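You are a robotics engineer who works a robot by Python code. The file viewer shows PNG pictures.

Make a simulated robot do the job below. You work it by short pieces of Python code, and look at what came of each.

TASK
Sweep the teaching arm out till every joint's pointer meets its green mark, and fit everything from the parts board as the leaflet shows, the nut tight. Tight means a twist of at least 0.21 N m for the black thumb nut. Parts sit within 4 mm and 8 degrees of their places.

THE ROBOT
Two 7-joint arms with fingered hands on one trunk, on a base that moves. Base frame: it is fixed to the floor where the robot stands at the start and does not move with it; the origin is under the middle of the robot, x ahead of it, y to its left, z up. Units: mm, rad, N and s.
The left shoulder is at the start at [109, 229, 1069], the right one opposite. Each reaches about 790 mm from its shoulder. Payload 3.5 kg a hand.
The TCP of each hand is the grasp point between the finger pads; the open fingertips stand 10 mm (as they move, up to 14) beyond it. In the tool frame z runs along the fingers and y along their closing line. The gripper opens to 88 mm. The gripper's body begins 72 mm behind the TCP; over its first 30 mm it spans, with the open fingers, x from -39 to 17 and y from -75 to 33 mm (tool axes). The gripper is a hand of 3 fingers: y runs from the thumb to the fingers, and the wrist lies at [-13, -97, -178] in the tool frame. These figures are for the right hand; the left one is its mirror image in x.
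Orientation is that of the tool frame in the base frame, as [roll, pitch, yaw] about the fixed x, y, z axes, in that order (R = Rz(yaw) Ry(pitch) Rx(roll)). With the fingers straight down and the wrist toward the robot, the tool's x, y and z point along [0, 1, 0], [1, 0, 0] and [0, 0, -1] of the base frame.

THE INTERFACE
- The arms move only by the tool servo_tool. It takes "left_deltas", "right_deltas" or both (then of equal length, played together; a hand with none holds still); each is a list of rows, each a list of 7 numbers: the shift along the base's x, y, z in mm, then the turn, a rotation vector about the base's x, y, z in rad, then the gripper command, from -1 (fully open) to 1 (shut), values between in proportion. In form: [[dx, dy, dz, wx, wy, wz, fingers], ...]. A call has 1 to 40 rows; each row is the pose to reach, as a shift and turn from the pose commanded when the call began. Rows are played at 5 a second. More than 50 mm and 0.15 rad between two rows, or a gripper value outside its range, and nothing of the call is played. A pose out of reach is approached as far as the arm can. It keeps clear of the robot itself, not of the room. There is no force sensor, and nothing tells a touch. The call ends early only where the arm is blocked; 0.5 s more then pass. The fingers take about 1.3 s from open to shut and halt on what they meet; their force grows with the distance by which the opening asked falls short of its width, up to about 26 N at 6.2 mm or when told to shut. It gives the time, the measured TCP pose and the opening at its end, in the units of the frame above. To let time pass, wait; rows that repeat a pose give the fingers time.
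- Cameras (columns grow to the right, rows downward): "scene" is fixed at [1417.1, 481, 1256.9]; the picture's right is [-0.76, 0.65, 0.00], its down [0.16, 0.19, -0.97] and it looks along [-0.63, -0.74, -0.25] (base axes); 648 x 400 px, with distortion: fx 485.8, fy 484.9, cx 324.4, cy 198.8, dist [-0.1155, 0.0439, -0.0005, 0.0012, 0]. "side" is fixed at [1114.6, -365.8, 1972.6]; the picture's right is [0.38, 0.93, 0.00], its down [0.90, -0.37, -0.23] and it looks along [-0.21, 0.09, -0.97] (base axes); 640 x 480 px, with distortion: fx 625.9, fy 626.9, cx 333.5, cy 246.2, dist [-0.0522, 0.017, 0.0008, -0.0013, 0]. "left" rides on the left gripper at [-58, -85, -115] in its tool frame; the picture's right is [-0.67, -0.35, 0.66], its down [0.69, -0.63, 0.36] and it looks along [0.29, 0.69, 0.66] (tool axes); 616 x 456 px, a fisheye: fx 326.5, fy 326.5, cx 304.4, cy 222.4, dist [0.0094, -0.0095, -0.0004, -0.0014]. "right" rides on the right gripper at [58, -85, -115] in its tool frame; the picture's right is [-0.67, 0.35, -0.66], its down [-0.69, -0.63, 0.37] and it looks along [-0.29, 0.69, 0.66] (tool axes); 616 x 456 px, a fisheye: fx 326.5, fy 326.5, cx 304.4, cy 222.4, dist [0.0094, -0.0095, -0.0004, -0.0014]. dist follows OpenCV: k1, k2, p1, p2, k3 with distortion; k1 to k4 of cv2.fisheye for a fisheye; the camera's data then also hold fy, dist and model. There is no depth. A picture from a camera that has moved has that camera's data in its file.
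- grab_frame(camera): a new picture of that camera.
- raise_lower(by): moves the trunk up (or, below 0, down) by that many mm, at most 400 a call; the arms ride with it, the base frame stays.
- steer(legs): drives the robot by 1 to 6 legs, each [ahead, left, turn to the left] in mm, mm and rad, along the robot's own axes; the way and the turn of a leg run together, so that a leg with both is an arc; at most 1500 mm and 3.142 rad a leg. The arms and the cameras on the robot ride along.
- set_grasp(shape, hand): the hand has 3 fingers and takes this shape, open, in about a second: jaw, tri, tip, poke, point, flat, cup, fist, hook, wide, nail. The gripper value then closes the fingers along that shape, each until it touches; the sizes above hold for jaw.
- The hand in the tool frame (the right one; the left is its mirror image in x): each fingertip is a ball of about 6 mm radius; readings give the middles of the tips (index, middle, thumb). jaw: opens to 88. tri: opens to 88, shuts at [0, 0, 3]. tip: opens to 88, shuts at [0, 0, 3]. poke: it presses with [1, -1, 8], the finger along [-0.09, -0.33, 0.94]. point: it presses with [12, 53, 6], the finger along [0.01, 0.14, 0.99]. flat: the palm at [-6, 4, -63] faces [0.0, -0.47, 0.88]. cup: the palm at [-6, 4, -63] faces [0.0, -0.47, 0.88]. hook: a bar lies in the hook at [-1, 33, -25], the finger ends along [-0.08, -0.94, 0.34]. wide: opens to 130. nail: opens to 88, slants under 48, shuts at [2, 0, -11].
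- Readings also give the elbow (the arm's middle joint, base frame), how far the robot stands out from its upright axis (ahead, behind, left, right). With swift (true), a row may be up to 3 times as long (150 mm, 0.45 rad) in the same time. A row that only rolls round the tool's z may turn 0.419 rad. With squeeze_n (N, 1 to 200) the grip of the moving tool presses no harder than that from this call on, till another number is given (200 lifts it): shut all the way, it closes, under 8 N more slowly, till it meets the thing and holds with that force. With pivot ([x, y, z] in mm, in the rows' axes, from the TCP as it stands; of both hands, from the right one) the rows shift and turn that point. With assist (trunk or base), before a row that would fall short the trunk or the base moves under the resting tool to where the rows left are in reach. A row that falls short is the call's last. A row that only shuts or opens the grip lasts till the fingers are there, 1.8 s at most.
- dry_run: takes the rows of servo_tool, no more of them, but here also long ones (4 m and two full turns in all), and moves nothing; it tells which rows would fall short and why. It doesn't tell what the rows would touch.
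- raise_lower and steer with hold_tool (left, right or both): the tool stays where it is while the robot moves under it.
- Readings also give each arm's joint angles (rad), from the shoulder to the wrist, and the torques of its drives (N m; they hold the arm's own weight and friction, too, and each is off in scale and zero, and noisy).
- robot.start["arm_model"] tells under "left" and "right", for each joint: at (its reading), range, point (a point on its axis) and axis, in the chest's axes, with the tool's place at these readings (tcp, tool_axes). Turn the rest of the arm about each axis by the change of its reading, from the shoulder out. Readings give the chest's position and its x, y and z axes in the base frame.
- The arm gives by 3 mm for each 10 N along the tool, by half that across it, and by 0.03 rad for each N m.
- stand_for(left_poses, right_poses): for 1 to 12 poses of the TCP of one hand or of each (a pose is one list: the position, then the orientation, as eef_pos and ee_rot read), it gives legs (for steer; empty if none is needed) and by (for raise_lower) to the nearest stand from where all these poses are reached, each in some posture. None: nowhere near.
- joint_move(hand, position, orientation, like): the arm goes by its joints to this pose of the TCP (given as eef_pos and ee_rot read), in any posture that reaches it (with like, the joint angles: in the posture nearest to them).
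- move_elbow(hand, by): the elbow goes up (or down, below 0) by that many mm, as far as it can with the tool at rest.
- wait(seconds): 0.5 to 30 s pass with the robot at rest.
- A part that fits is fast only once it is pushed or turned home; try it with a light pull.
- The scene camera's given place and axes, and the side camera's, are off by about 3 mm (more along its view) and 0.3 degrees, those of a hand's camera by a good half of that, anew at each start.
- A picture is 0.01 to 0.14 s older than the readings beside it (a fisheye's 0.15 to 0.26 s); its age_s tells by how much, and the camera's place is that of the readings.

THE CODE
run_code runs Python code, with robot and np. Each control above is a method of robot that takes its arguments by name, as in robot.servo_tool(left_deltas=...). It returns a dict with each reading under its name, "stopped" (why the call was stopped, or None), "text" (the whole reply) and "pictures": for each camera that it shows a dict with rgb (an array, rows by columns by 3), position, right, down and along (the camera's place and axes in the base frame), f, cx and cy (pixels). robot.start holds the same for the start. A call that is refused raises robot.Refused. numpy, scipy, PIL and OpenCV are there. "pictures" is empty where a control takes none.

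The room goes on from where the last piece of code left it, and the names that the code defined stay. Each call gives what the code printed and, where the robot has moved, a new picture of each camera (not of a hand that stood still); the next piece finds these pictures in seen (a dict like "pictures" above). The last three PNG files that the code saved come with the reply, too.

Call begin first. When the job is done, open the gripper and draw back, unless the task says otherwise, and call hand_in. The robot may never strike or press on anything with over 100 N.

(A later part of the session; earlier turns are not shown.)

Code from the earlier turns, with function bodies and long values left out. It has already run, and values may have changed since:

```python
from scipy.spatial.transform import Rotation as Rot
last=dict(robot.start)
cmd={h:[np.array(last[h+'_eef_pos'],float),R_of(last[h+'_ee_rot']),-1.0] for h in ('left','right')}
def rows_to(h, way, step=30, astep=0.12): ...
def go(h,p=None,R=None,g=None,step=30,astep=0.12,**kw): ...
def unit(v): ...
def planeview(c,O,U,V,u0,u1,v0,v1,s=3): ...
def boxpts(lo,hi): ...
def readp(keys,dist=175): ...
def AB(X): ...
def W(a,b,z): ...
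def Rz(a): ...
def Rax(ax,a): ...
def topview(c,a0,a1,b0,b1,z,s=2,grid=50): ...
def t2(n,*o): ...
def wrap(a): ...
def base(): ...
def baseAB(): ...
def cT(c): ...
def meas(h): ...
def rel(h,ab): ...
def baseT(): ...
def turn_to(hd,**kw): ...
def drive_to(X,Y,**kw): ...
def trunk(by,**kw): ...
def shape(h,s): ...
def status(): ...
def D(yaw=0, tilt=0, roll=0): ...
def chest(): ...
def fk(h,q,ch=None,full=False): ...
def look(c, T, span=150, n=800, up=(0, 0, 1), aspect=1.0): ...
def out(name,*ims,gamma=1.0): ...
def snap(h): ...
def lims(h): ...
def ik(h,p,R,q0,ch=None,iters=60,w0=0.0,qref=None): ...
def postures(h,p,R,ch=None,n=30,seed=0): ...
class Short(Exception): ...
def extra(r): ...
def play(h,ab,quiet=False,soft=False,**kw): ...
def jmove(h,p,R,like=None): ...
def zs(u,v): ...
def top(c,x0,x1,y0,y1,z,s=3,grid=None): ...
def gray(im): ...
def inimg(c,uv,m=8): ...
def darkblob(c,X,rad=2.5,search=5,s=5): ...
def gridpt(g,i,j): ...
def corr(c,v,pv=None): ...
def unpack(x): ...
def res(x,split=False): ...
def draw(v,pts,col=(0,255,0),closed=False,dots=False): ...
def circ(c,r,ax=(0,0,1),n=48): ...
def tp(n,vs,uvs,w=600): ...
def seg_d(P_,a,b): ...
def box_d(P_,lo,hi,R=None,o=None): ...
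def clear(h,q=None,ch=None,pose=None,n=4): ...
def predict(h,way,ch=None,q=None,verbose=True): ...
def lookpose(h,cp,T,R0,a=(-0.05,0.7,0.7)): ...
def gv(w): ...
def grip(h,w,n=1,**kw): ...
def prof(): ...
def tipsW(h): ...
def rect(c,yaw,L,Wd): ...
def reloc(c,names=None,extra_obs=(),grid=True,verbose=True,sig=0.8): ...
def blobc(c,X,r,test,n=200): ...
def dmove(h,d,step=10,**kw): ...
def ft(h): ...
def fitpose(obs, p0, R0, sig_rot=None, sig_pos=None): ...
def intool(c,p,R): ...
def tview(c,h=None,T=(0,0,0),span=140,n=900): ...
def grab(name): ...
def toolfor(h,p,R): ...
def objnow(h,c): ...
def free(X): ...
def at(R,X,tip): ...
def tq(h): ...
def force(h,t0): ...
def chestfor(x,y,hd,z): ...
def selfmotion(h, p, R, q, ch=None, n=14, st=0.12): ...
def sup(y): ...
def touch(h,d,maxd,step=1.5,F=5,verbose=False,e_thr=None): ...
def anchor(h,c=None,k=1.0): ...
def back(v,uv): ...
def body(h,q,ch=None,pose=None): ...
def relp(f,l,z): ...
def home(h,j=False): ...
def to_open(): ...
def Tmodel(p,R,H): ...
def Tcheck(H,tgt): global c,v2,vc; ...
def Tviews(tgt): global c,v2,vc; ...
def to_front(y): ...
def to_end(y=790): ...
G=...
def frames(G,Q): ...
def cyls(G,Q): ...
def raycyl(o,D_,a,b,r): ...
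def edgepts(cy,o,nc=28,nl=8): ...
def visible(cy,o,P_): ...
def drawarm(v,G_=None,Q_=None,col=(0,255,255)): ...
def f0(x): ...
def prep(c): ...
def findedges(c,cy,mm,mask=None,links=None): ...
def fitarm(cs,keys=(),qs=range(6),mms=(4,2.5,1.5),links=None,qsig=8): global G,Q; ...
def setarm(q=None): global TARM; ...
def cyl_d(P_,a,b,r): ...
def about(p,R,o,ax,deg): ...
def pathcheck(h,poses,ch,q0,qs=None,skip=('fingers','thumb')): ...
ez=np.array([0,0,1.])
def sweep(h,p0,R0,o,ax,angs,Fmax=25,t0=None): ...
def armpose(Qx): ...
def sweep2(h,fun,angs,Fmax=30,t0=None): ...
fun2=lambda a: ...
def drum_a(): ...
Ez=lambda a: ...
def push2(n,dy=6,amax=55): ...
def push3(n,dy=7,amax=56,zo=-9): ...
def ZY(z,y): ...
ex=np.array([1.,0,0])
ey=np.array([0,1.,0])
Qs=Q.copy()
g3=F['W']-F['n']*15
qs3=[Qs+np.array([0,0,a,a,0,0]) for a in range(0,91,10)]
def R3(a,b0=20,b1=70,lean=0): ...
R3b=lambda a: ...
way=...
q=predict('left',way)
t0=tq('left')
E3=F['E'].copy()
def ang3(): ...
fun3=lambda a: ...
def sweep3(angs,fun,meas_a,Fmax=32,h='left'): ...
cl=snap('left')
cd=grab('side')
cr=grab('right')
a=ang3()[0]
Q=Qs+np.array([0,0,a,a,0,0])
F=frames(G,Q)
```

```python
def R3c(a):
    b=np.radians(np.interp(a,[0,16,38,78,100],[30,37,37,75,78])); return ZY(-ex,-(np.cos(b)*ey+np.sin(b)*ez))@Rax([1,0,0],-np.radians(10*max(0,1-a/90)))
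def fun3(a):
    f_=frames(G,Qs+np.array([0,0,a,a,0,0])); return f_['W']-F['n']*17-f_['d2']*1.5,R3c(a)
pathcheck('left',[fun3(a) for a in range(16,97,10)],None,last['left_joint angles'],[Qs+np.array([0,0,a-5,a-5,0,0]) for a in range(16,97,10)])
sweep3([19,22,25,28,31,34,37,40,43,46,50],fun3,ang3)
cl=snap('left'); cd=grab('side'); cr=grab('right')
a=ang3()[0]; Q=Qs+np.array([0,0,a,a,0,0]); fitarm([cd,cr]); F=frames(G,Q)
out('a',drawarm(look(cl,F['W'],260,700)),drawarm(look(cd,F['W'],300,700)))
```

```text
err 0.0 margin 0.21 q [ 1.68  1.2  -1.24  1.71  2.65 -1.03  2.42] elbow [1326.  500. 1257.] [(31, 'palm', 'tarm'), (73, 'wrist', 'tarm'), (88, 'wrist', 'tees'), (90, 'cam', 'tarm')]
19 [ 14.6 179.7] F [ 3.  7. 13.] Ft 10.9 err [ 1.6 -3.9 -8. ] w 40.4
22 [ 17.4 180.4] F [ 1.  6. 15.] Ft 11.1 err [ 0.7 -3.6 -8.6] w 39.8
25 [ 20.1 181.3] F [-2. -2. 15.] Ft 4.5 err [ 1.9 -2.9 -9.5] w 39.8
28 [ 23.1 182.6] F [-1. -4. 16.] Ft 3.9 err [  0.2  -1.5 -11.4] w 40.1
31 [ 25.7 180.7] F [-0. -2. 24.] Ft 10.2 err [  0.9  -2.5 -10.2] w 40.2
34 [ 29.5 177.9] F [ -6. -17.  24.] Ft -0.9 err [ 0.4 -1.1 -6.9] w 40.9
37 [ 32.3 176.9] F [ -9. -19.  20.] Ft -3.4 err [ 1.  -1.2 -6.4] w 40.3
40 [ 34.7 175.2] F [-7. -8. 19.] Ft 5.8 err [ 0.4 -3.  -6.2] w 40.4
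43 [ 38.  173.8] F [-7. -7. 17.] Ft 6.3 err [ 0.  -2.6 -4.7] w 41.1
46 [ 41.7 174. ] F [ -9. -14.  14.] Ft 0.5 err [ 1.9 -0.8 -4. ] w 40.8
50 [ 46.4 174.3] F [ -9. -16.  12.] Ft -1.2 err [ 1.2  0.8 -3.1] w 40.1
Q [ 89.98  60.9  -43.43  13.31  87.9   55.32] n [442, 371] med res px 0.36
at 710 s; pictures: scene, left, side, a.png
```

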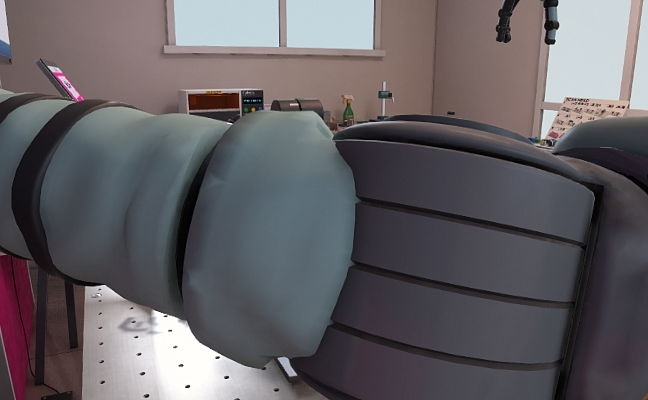

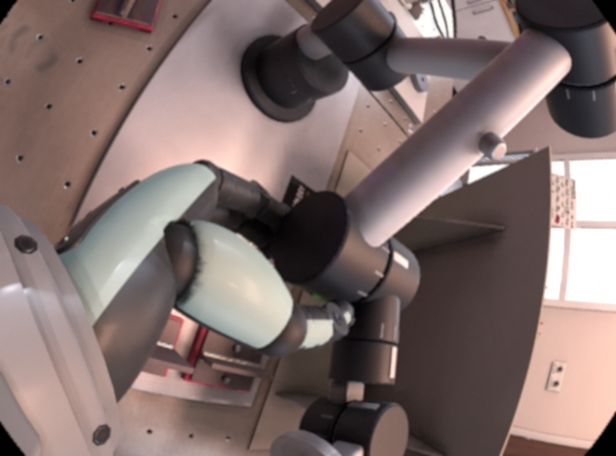

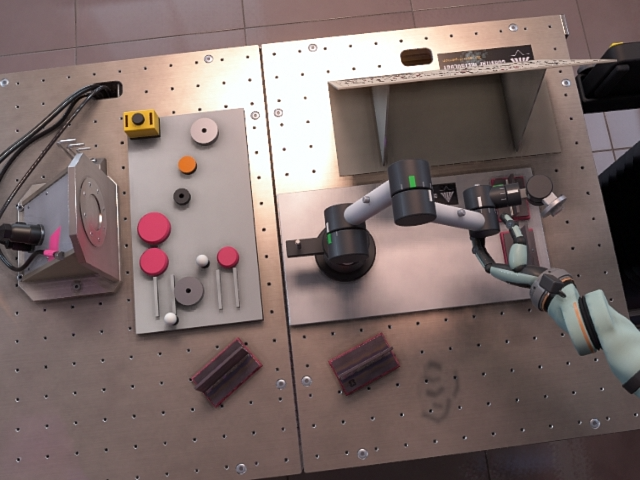

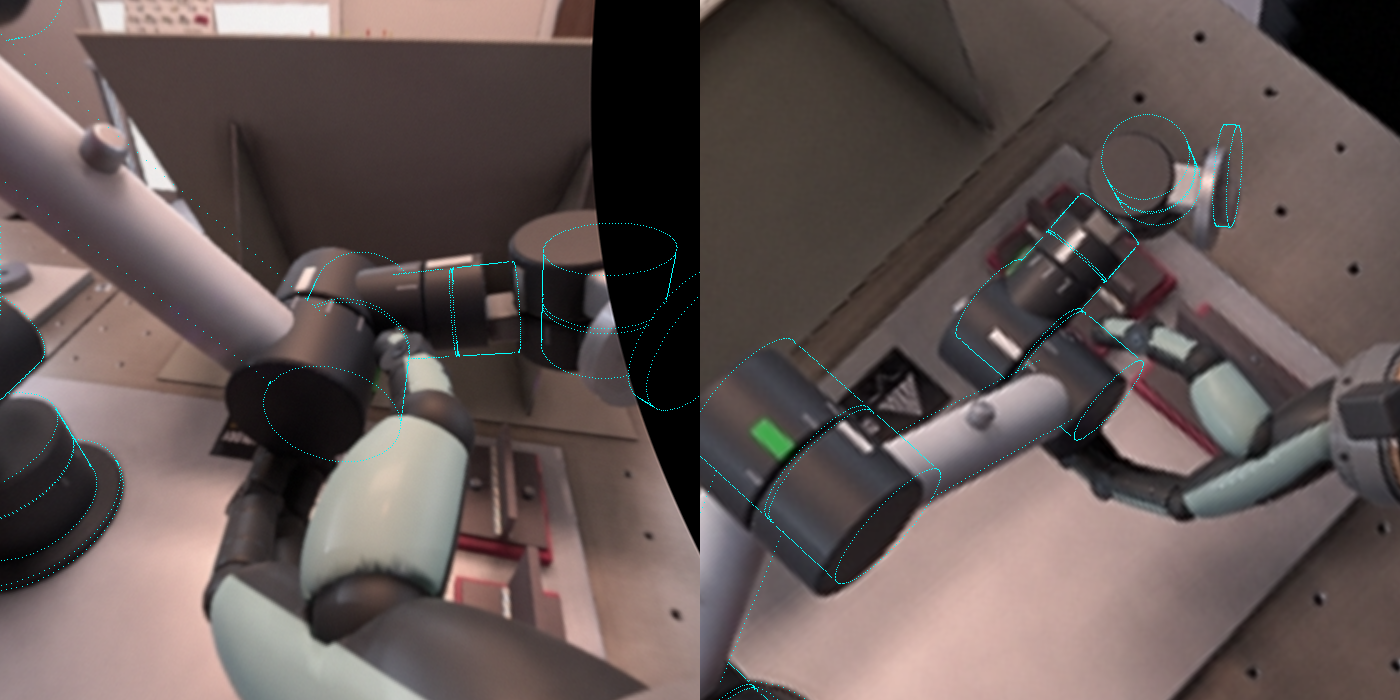

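```python
Q=np.array([89.6,64,-48,11,90,60.]); fitarm([cd,cr,cl],mms=(6,4,2.5,1.5)); F=frames(G,Q)
tw=tipsW('left'); print(tw-F['W']); ft('left')
out('a',drawarm(look(cl,F['W'],260,700)),drawarm(look(cd,F['W']+[0,-60,60],380,700)))
```

```text
Q [ 89.95  63.8  -46.84  14.49  99.32  61.32] n [567, 525, 340] med res px 0.38
[[ 19.9   -0.69 -21.35]
 [ 17.97  13.32 -21.14]
 [ 16.58  33.59  18.93]]
left tips [[-0.2, 36.6, 2.2], [10.3, 27.2, 3.4], [-0.4, -16.4, 1.5]] w 40.1 tq [29.34, 7.07, 12.57, -2.71, 0.26, 3.9, -0.19]
at 710 s; pictures: a.png
```

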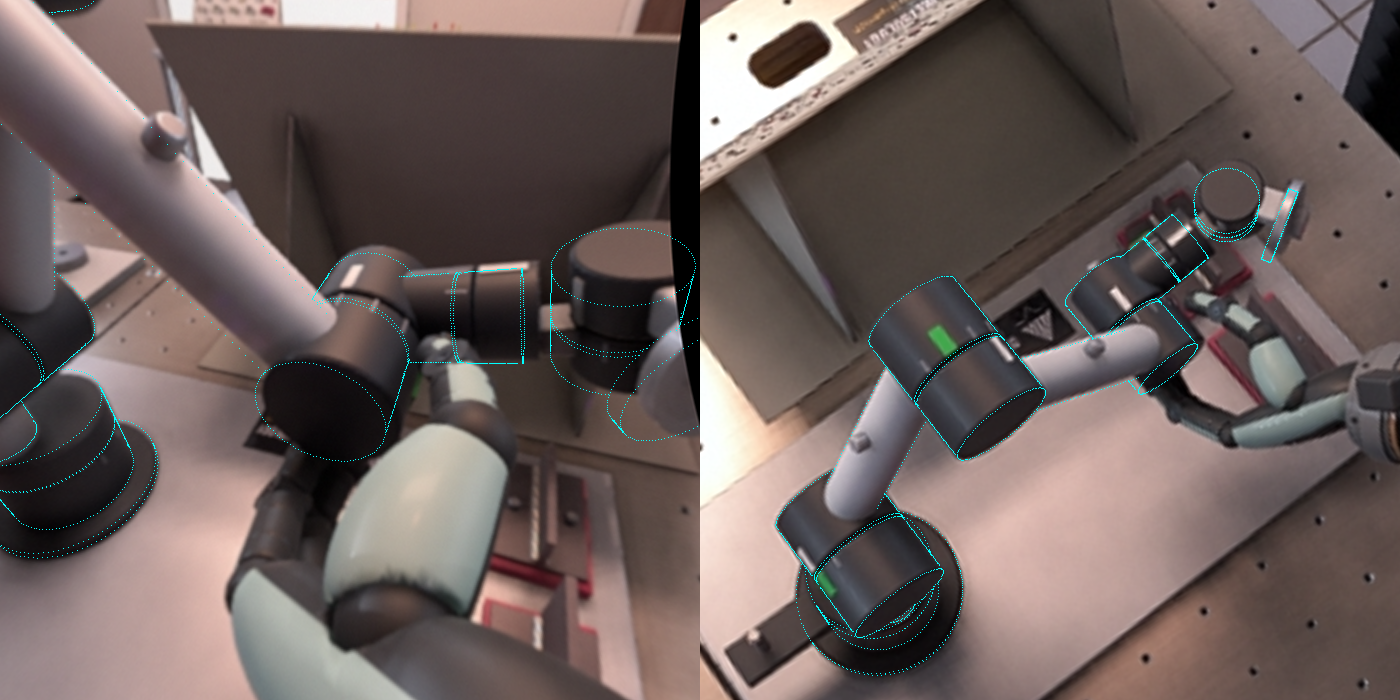

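```python
dmove('left',[0,4,-6],step=4); print(force('left',t0))
grip('left',70,2)
t0=tq('left')
dmove('left',[25,0,0],step=10); print(force('left',t0)); dmove('left',[40,0,0],step=15)
cl=snap('left'); cd=grab('side'); cr=grab('right')
Q=np.array([89.6,63,-46,14,90,60.]); fitarm([cd,cr,cl],mms=(6,4,2.5,1.5)); F=frames(G,Q); setarm()
out('a',drawarm(look(cl,F['W'],260,700)),drawarm(look(cd,F['W']+[0,-60,60],380,700)))
```

```text
left at [ 950.92  223.21 1067.5 ] err [ 1.63 -3.1  -0.13] rerr [0.52 0.28 0.14] w 38.2 t 712.5
[-6.17 -3.93  5.49]
left at [ 949.84  225.19 1066.2 ] err [ 0.55 -1.12 -1.43] rerr [ 0.18  0.1  -0.06] w 70.6 t 714.1
left at [ 973.88  224.75 1068.9 ] err [-0.41 -1.56  1.27] rerr [0.06 0.19 0.04] w 70.4 t 715.2
[ 0.88  0.59 -0.58]
left at [1016.09  226.58 1067.3 ] err [ 1.8   0.27 -0.33] rerr [0.06 0.19 0.04] w 70.4 t 716.3
Q [ 89.68  63.97 -44.66  14.98  91.57  60.76] n [643, 587, 496] med res px 0.37
at 717 s; pictures: scene, left, side, a.png
```

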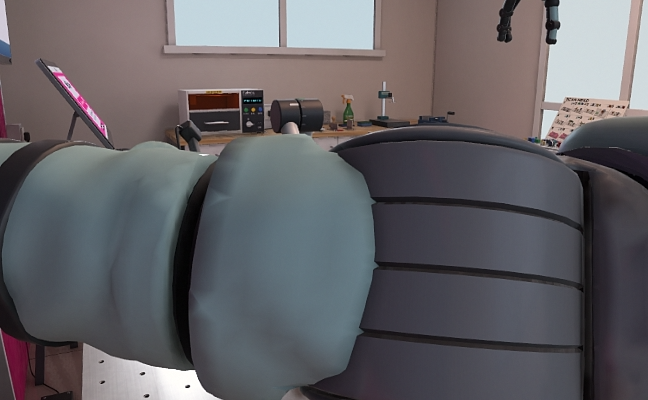

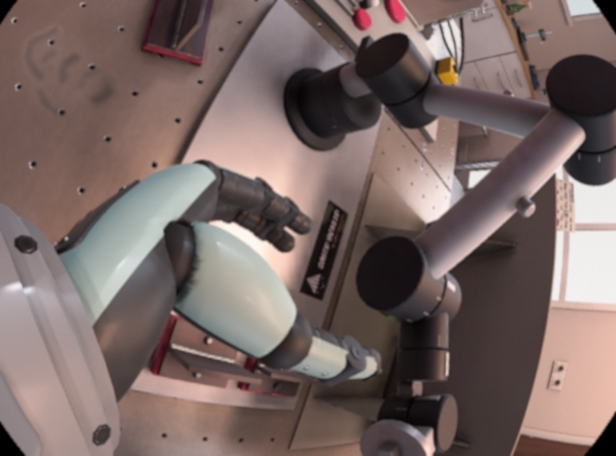

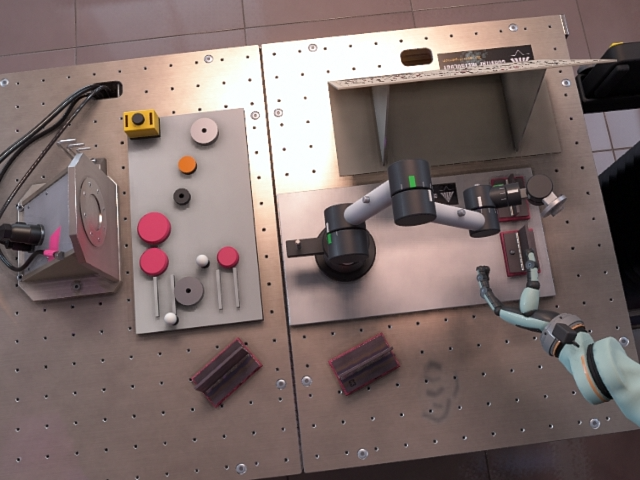

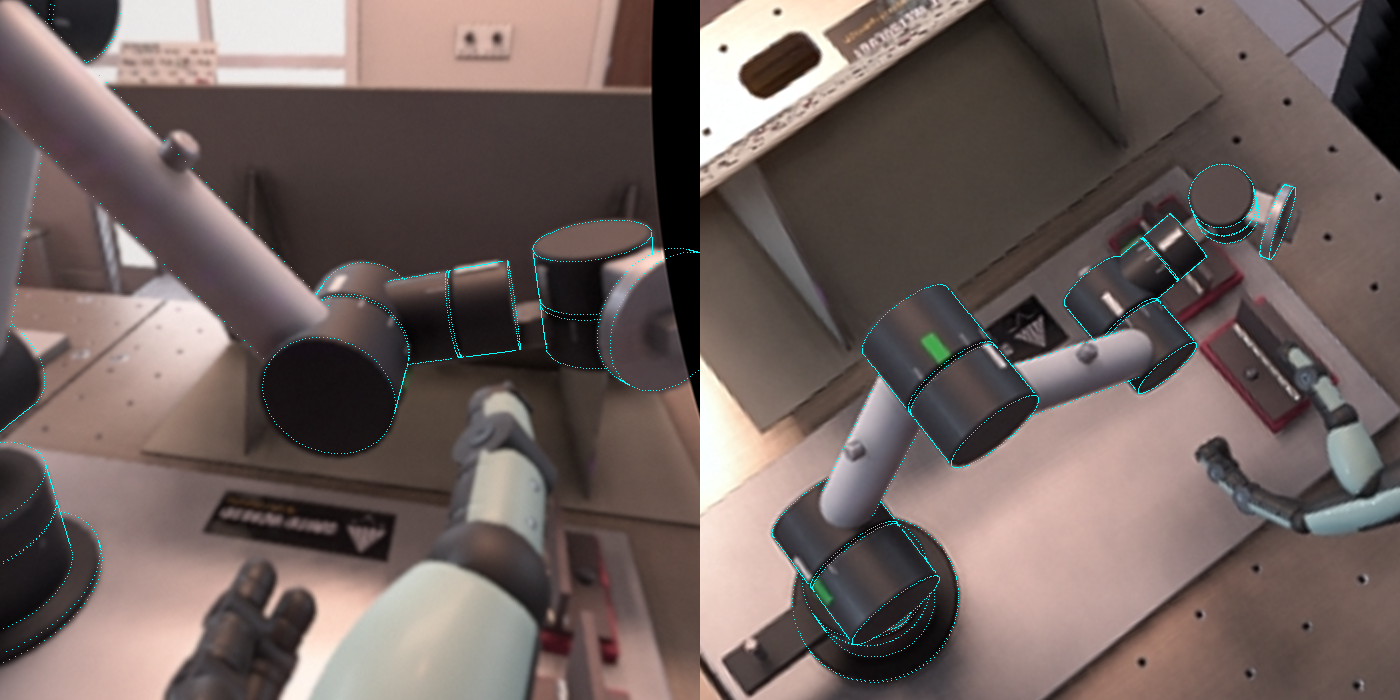

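```python
def R3d(a):
    b=np.radians(min(a,80)); return ZY(-ex,-(np.cos(b)*ey+np.sin(b)*ez))
def fun3(a,j2=None):
    j2=np.interp(a,[45.3,58,200],[63.97,59.3,59.3]) if j2 is None else j2
    f_=frames(G,np.array([Q[0],j2,a-90,a-30,90,60])); return f_['E']+f_['d2']*127-f_['n']*12.5,R3d(a)
a0=Q[2]+90
q=predict('left',[(fun3(a0)[0]+[55,0,0],fun3(a0)[1]),fun3(a0)])
pathcheck('left',[fun3(a) for a in np.arange(a0,97,8)],None,q,[np.array([Q[0],60,a-90,a-30,90,60]) for a in np.arange(a0,97,8)])
go('left',fun3(a0)[0]+[55,0,0],fun3(a0)[1],gv(62))
t0=tq('left')
go('left',fun3(a0)[0]+[20,0,0],step=12); go('left',fun3(a0)[0],step=8); print(force('left',t0))
t0=tq('left')
grip('left',10,2,squeeze_n=16); ft('left'); print(force('left',t0))
cl=snap('left'); cd=grab('side')
out('a',drawarm(look(cl,F['W'],260,700)),drawarm(look(cd,F['W']+[0,-60,60],380,700)))
```

```text
pred left err 0.0 margin 0.41 q [ 1.41  1.   -1.23  1.51  2.33 -0.56  1.69] elbow [1302.08  473.31 1177.29] [(14, 'fingers', 'tarm'), (18, 'thumb', 'tarm'), (33, 'palm', 'tarm'), (66, 'wrist', 'tarm')]
   err 0.0 margin 0.27 q [ 1.54  1.02 -1.04  1.48  2.59 -1.25  2.51] elbow [1297.  471. 1218.] [(33, 'palm', 'tarm'), (63, 'wrist', 'tarm'), (94, 'cam', 'tarm'), (122, 'fore', 'tarm')]
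left at [ 998.94  173.25 1100.  ] err [-0.48  0.43  0.39] rerr [ 0.2   0.11 -0.42] w 62.2 t 717.8
left at [ 963.51  172.42 1099.3 ] err [-0.91 -0.4  -0.31] rerr [ 0.08  0.2  -0.22] w 61.5 t 718.8
left at [ 943.97  172.78 1099.1 ] err [-0.46 -0.04 -0.51] rerr [ 0.26  0.15 -0.29] w 61.5 t 719.8
[-2.89 -0.81  0.11]
left at [ 941.8   172.37 1098.8 ] err [-2.63 -0.45 -0.81] rerr [ 0.26  0.11 -0.37] w 18.1 t 721.5
left tips [[-5.8, 12.9, 3.5], [9.1, 13.9, 2.9], [0.4, -15.4, 1.6]] w 18.1 tq [18.81, 8.78, 5.81, -0.12, 0.19, 0.5, 0.04]
[6.19 3.77 2.69]
at 722 s; pictures: scene, left, side, a.png
```

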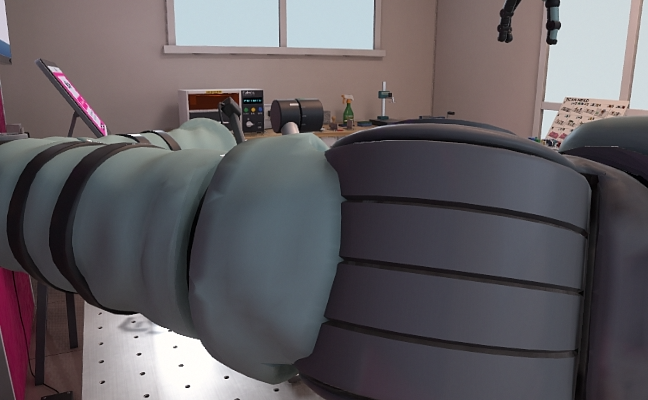

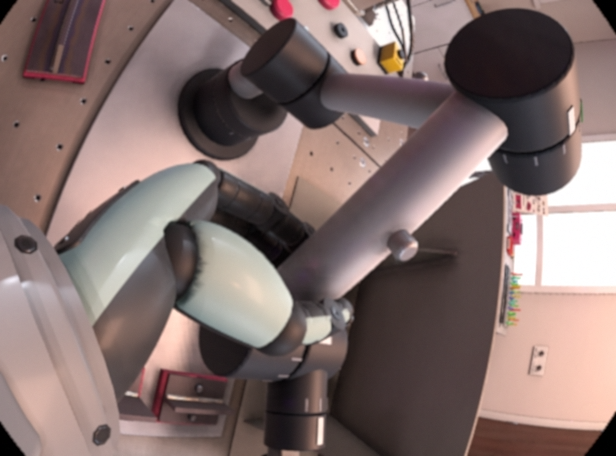

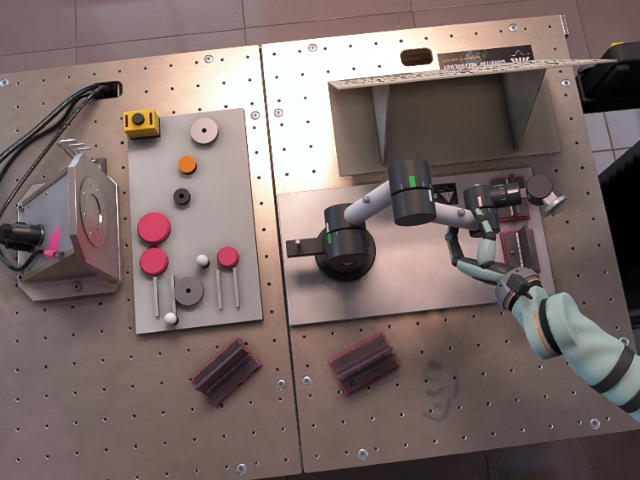

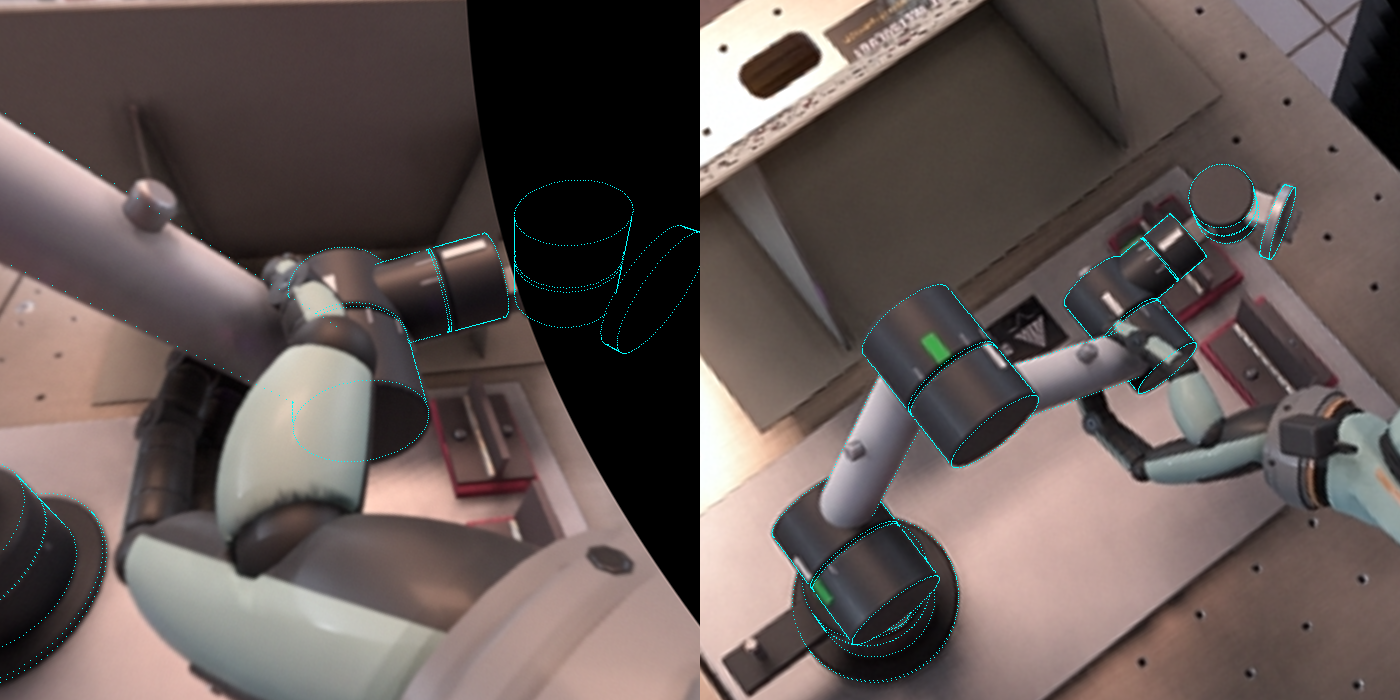

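```python
def fun3(a,j2=None):
    j2=np.interp(a,[45.3,58,200],[63.97,59.3,59.3]) if j2 is None else j2
    f_=frames(G,np.array([89.68,j2,a-90,a-30,90,60])); return f_['E']+f_['d2']*127-f_['n']*10,R3d(a)
sweep3([45.3,48,51,54,57,60,63],fun3,lambda:0)
def quick(cs_,Qg,**k):
    global Q,F
    Q=np.array(Qg,float); fitarm(cs_,mms=(6,4,2.5,1.5),**k); F=frames(G,Q); setarm()
cl=snap('left'); cd=grab('side'); cr=grab('right')
quick([cd,cr,cl],[89.7,61,-33,27,90,60])
out('a',drawarm(look(cl,F['W'],260,700)),drawarm(look(cd,F['W']+[0,-60,60],380,700)))
```

```text
45.3 0 F [ 1. -1.  1.] Ft -0.7 err [-0.4 -0.4 -1. ] w 17.8
48 0 F [ 9. 14.  4.] Ft 14.8 err [-2.2 -3.1 -1.1] w 16.0
51 0 F [12. 21.  5.] Ft 21.1 err [-5.2 -6.5 -2.1] w 16.4
54 0 F [10. 20.  2.] Ft 18.8 err [-4.4 -4.8 -0.2] w 16.3
57 0 F [11. 22.  3.] Ft 20.8 err [-4.4 -6.8 -1.1] w 16.5
60 0 F [12. 22.  4.] Ft 14.4 err [-3.5 -6.  -1.5] w 16.5
63 0 F [ 7. 14.  3.] Ft 8.7 err [-3.5 -5.6 -1.1] w 16.5
Q [ 88.91  62.49 -31.15  27.85  87.86  60.13] n [637, 509, 353] med res px 0.38
at 727 s; pictures: scene, left, side, a.png
```

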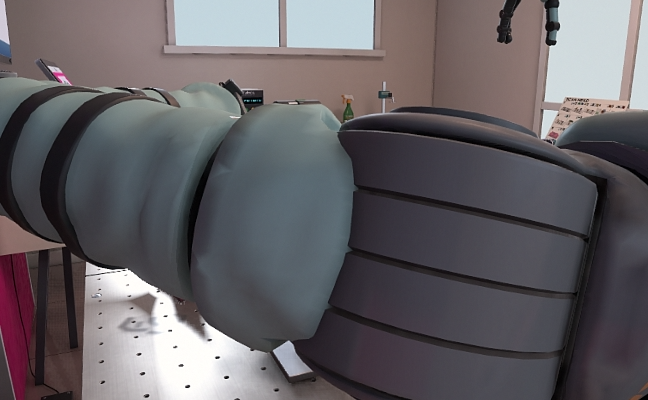

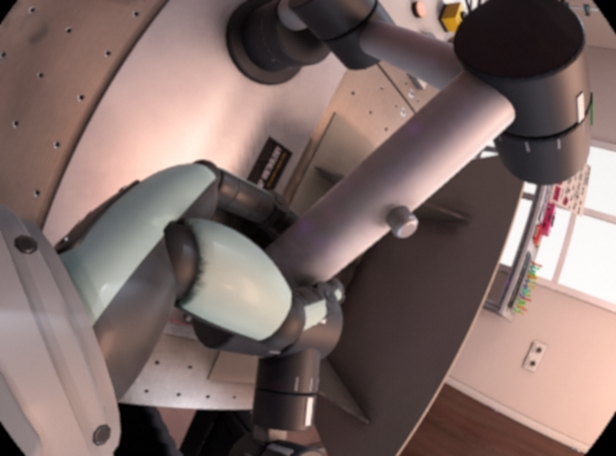

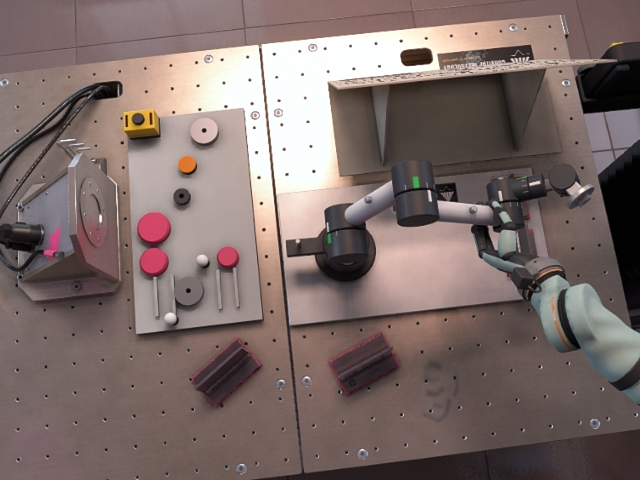

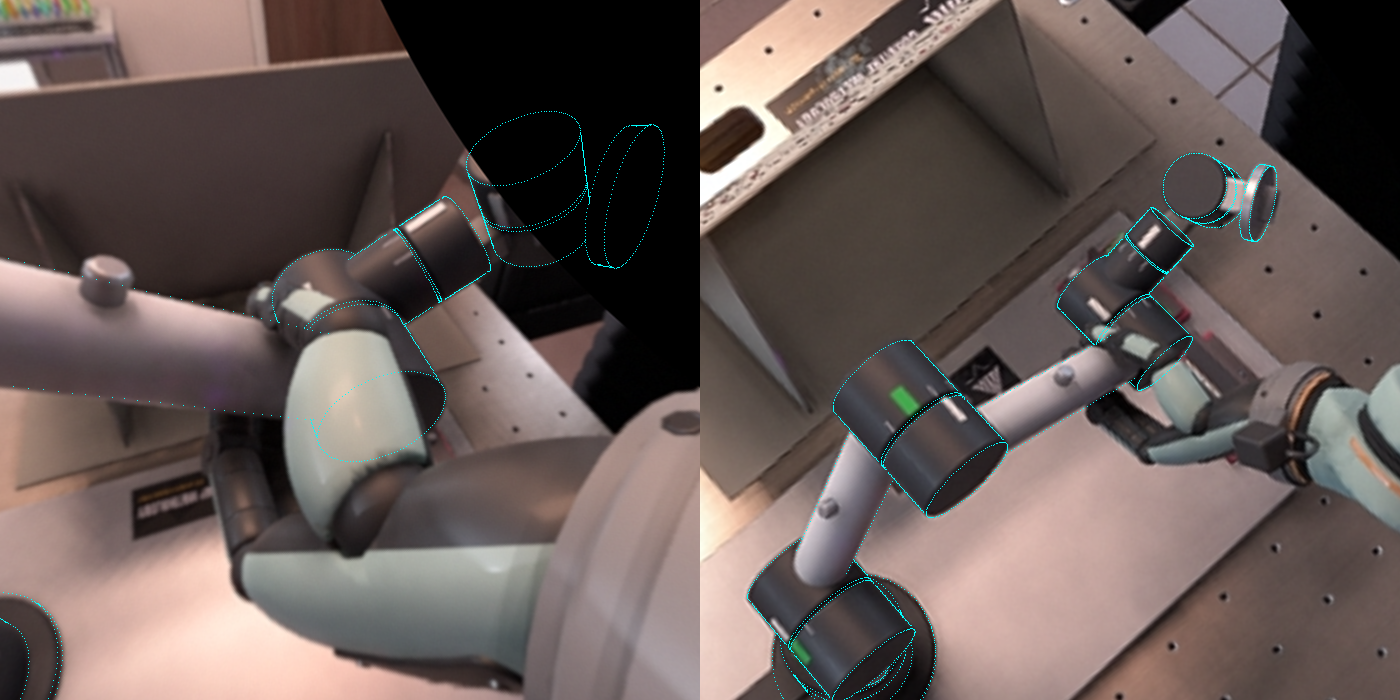

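```python
def fun3(a,j2=None):
    j2=np.interp(a,[63,72,200],[59.3,58,58]) if j2 is None else j2
    f_=frames(G,np.array([89.68,j2,a-90,a-30,90,60])); return f_['E']+f_['d2']*127-f_['n']*6,R3d(a)
sweep3([63,66,69,72,75,78,81,84],fun3,lambda:0)
cl=snap('left'); cd=grab('side'); cr=grab('right')
quick([cd,cr,cl],[89.7,61,-12,48,90,60])
out('a',drawarm(look(cl,F['W'],260,700)),drawarm(look(cd,F['W']+[0,-60,60],380,700)))
```

```text
63 0 F [ 2. 12.  3.] Ft 8.7 err [-0.5 -4.8 -1.8] w 16.4
66 0 F [ 4. 15.  3.] Ft 11.6 err [-0.8 -6.5 -2.3] w 16.3
69 0 F [ 4. 22.  7.] Ft 18.5 err [-1.3 -9.  -4. ] w 16.5
72 0 F [ 2. 25.  8.] Ft 17.1 err [ -1.5 -10.   -5. ] w 17.2
75 0 F [ 1. 23.  7.] Ft 12.4 err [-1.  -8.3 -3.2] w 17.0
78 0 F [ 1. 21.  7.] Ft 10.7 err [ 0.  -6.7 -2.6] w 17.0
81 0 F [ 2. 15.  9.] Ft 11.0 err [-2.  -5.8 -3.8] w 17.1
84 0 F [ 2. 12. 12.] Ft 13.5 err [-1.7 -6.1 -7. ] w 17.1
Q [ 89.02  61.48 -13.87  46.22  90.06  59.46] n [618, 491, 265] med res px 0.34
at 733 s; pictures: scene, left, side, a.png
```

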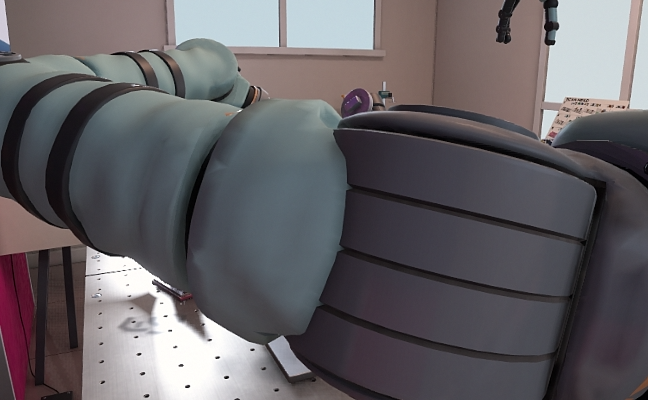

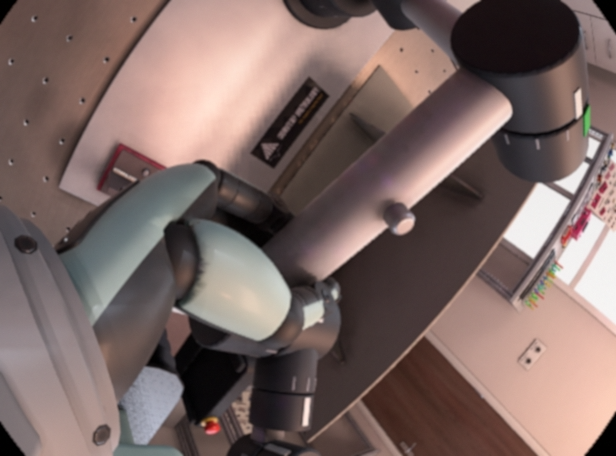

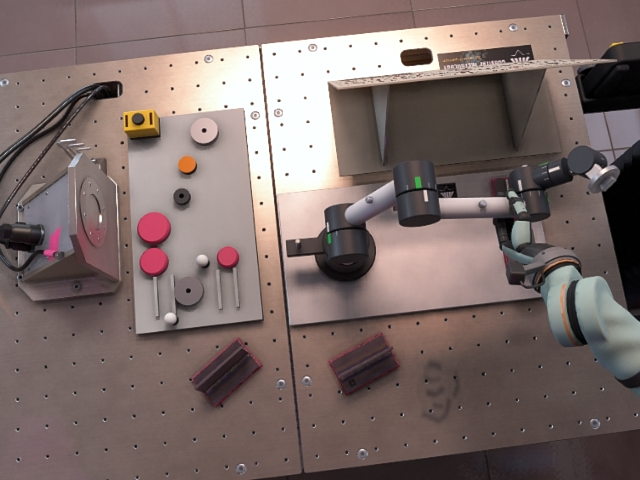

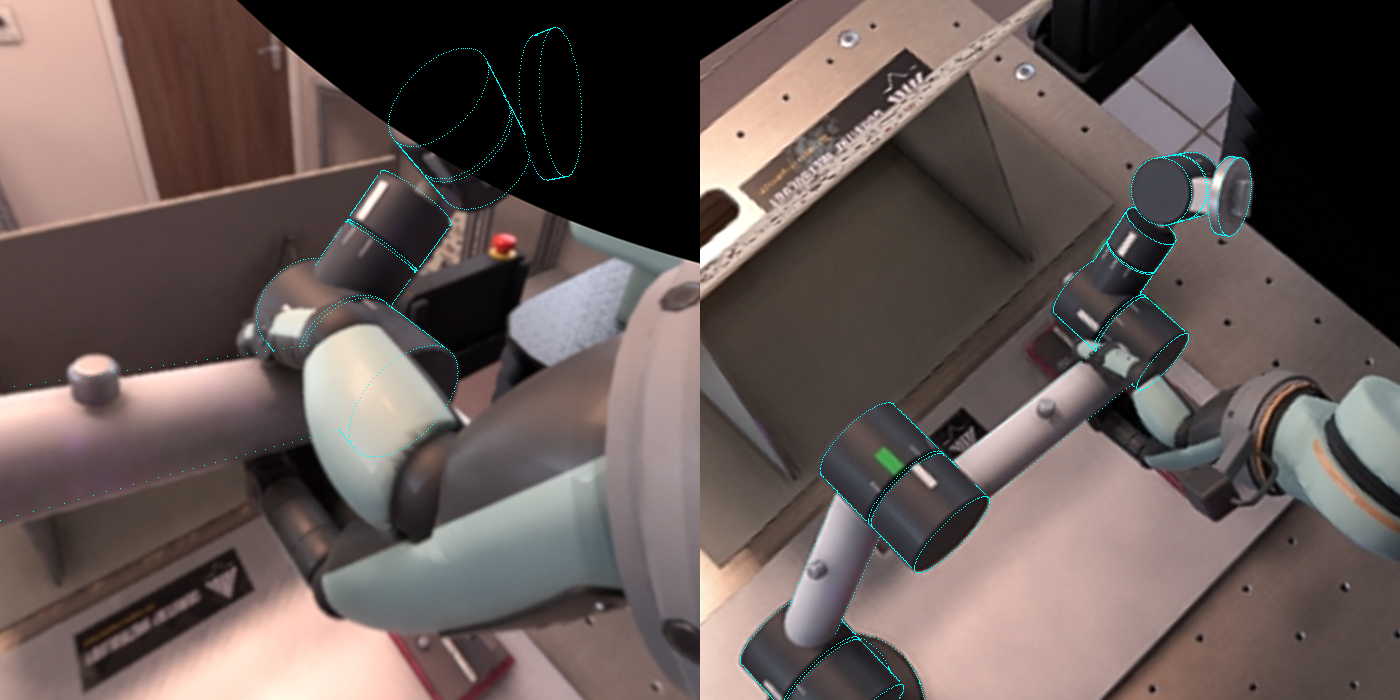

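```python
def fun3(a,j2=None):
    j2=np.interp(a,[84,92,200],[58,56.8,56.8]) if j2 is None else j2
    f_=frames(G,np.array([89.68,j2,a-90,a-30,90,60])); return f_['E']+f_['d2']*127-f_['n']*5,R3d(a)
sweep3([87,90,93,95],fun3,lambda:0)
cl=snap('left'); cd=grab('side'); cr=grab('right')
quick([cd,cr,cl],[89.7,61,-3,57,90,60])
out('a',drawarm(look(cl,F['W'],260,700)),drawarm(look(cd,F['W']+[0,-60,0],380,700)))
```

```text
87 0 F [ 1. 11. 12.] Ft 14.8 err [-0.3 -4.3 -6.5] w 17.0
90 0 F [ 1.  9. 13.] Ft 14.4 err [-0.8 -5.9 -6.1] w 17.0
93 0 F [ 3. 10. 14.] Ft 13.9 err [ 0.3 -5.3 -6.9] w 17.0
95 0 F [ 0.  8. 13.] Ft 11.9 err [-0.2 -5.2 -6.8] w 16.7
Q [89.16 61.55 -4.61 54.77 90.7  60.37] n [619, 517, 274] med res px 0.36
at 736 s; pictures: scene, left, side, a.png
```

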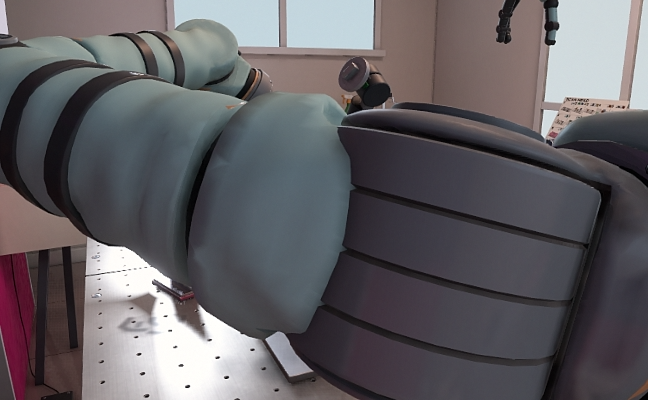

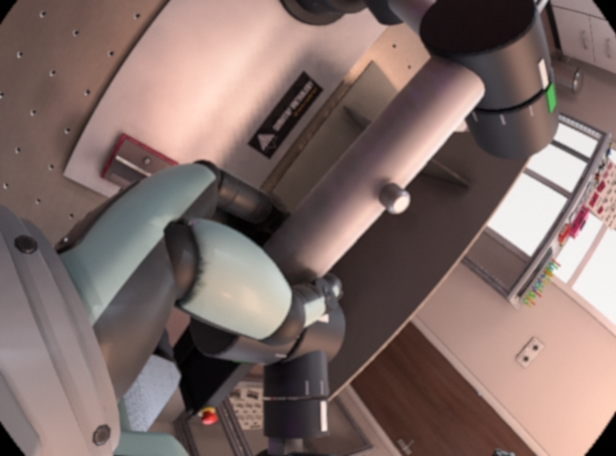

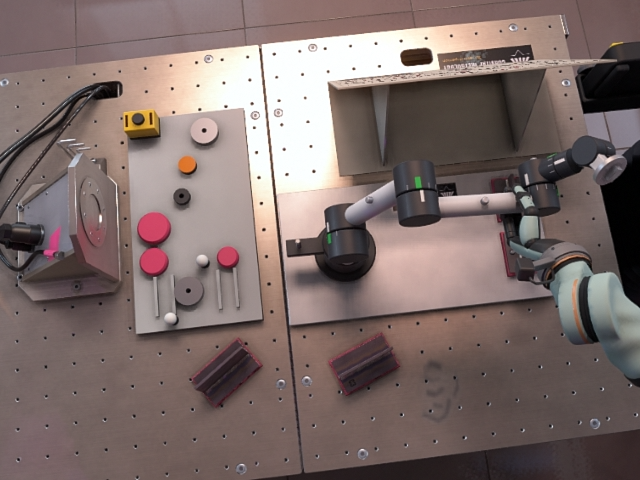

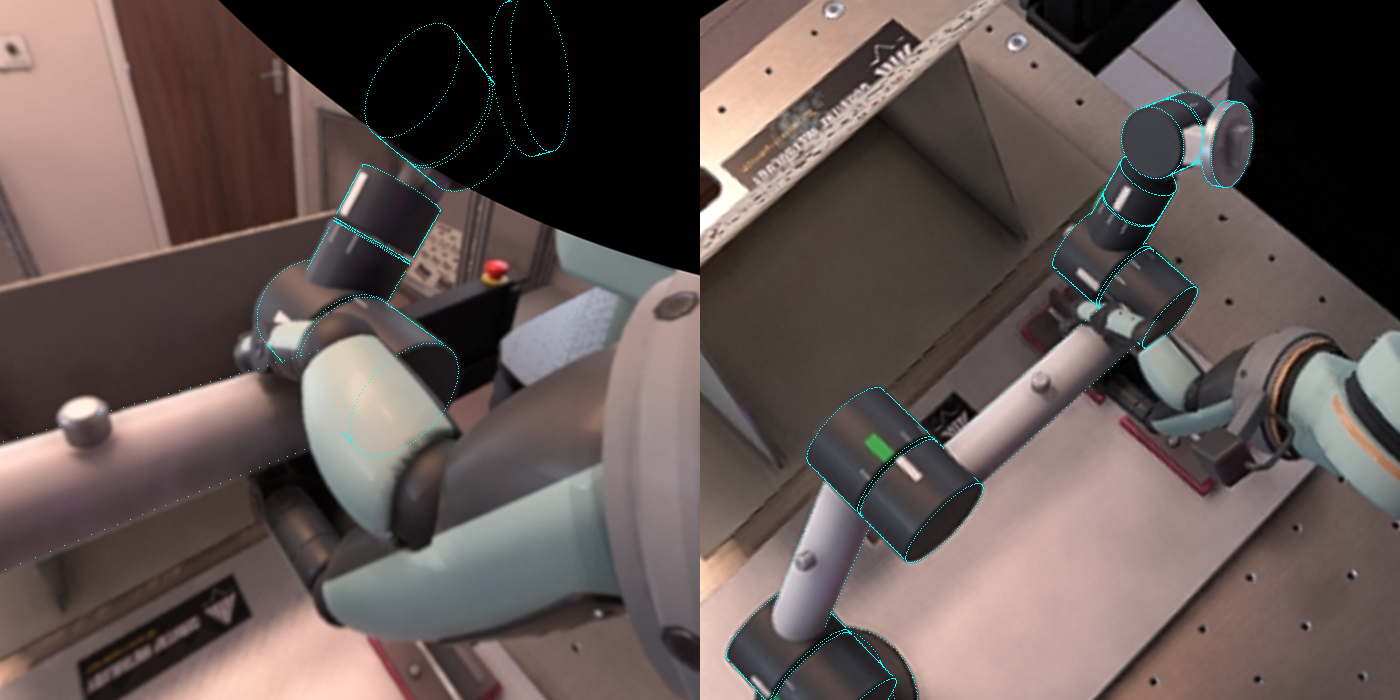

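```python
def relq(): return np.array([Q[0],Q[1],Q[2]-Q[1],Q[3]-Q[2],Q[4],Q[5]]).round(1)
def nud(d,h='left'):
    dmove(h,d,quiet=True); print('F',force(h,t0).round(0),'err',(meas(h)[0]-cmd[h][0]).round(1),last[h+'_grip_width'])
for i in range(3): nud([0,1.3,3])
cl=snap('left'); cd=grab('side'); cr=grab('right')
quick([cd,cr,cl],[89.7,61,-1,59,90,60]); print(relq())
out('a',drawarm(look(cl,F['W'],260,700)),look(cd,F['E'],120,700))
```

```text
F [ 4. 11. 12.] err [-0.  -6.3 -6.5] 16.6
F [ 3. 16. 10.] err [ 0.  -5.7 -6.2] 16.3
F [ 1. 17.  9.] err [-0.5 -7.3 -4.6] 16.4
Q [89.01 61.4   0.27 59.5  88.4  59.9 ] n [618, 509, 250] med res px 0.37
[ 89.   61.4 -61.1  59.2  88.4  59.9]
at 738 s; pictures: scene, left, side, a.png
```

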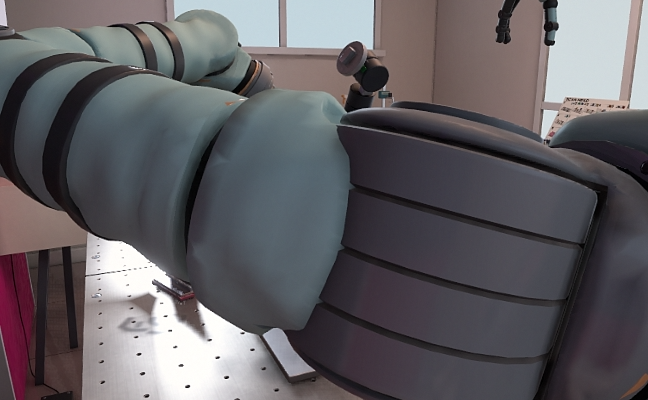

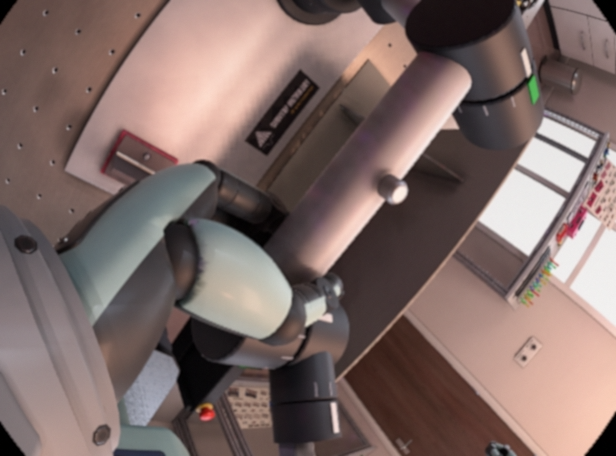

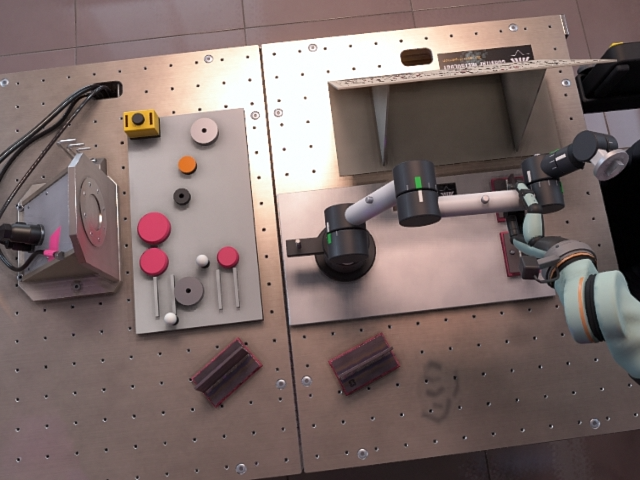

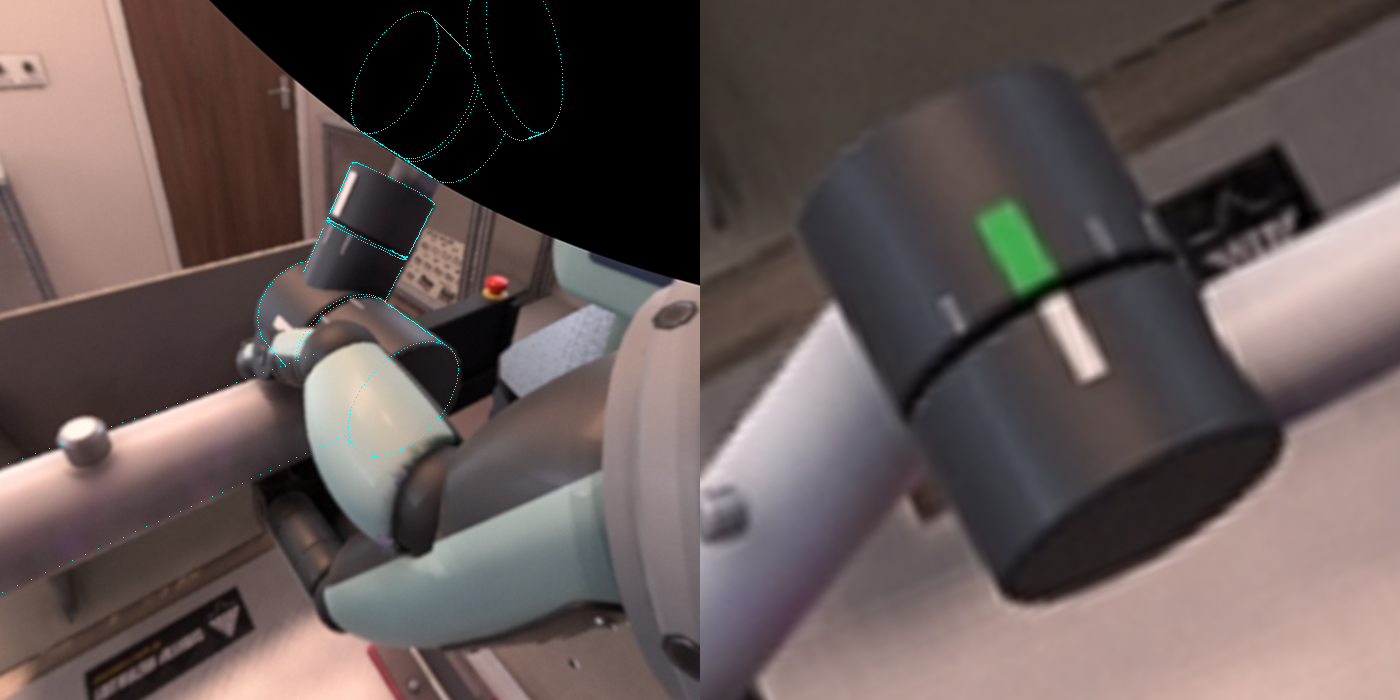

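```python
nud([-1.5,1.5,-2]); nud([-1.5,1.5,-2]); nud([-1.5,1.5,-1])
cl=snap('left'); cd=grab('side'); cr=grab('right')
quick([cd,cr,cl],[89.7,61,0,60,90,60]); print(relq())
```

```text
F [-2. 16.  8.] err [ 0.4 -6.1 -3.7] 16.4
F [-3. 18.  7.] err [ 2.8 -6.7 -4. ] 16.4
F [-4. 19.  6.] err [ 3.5 -8.5 -4.4] 16.5
Q [89.06 60.43 -0.39 59.44 91.1  59.68] n [620, 510, 259] med res px 0.37
[ 89.1  60.4 -60.8  59.8  91.1  59.7]
at 740 s; pictures: scene, left, side
```

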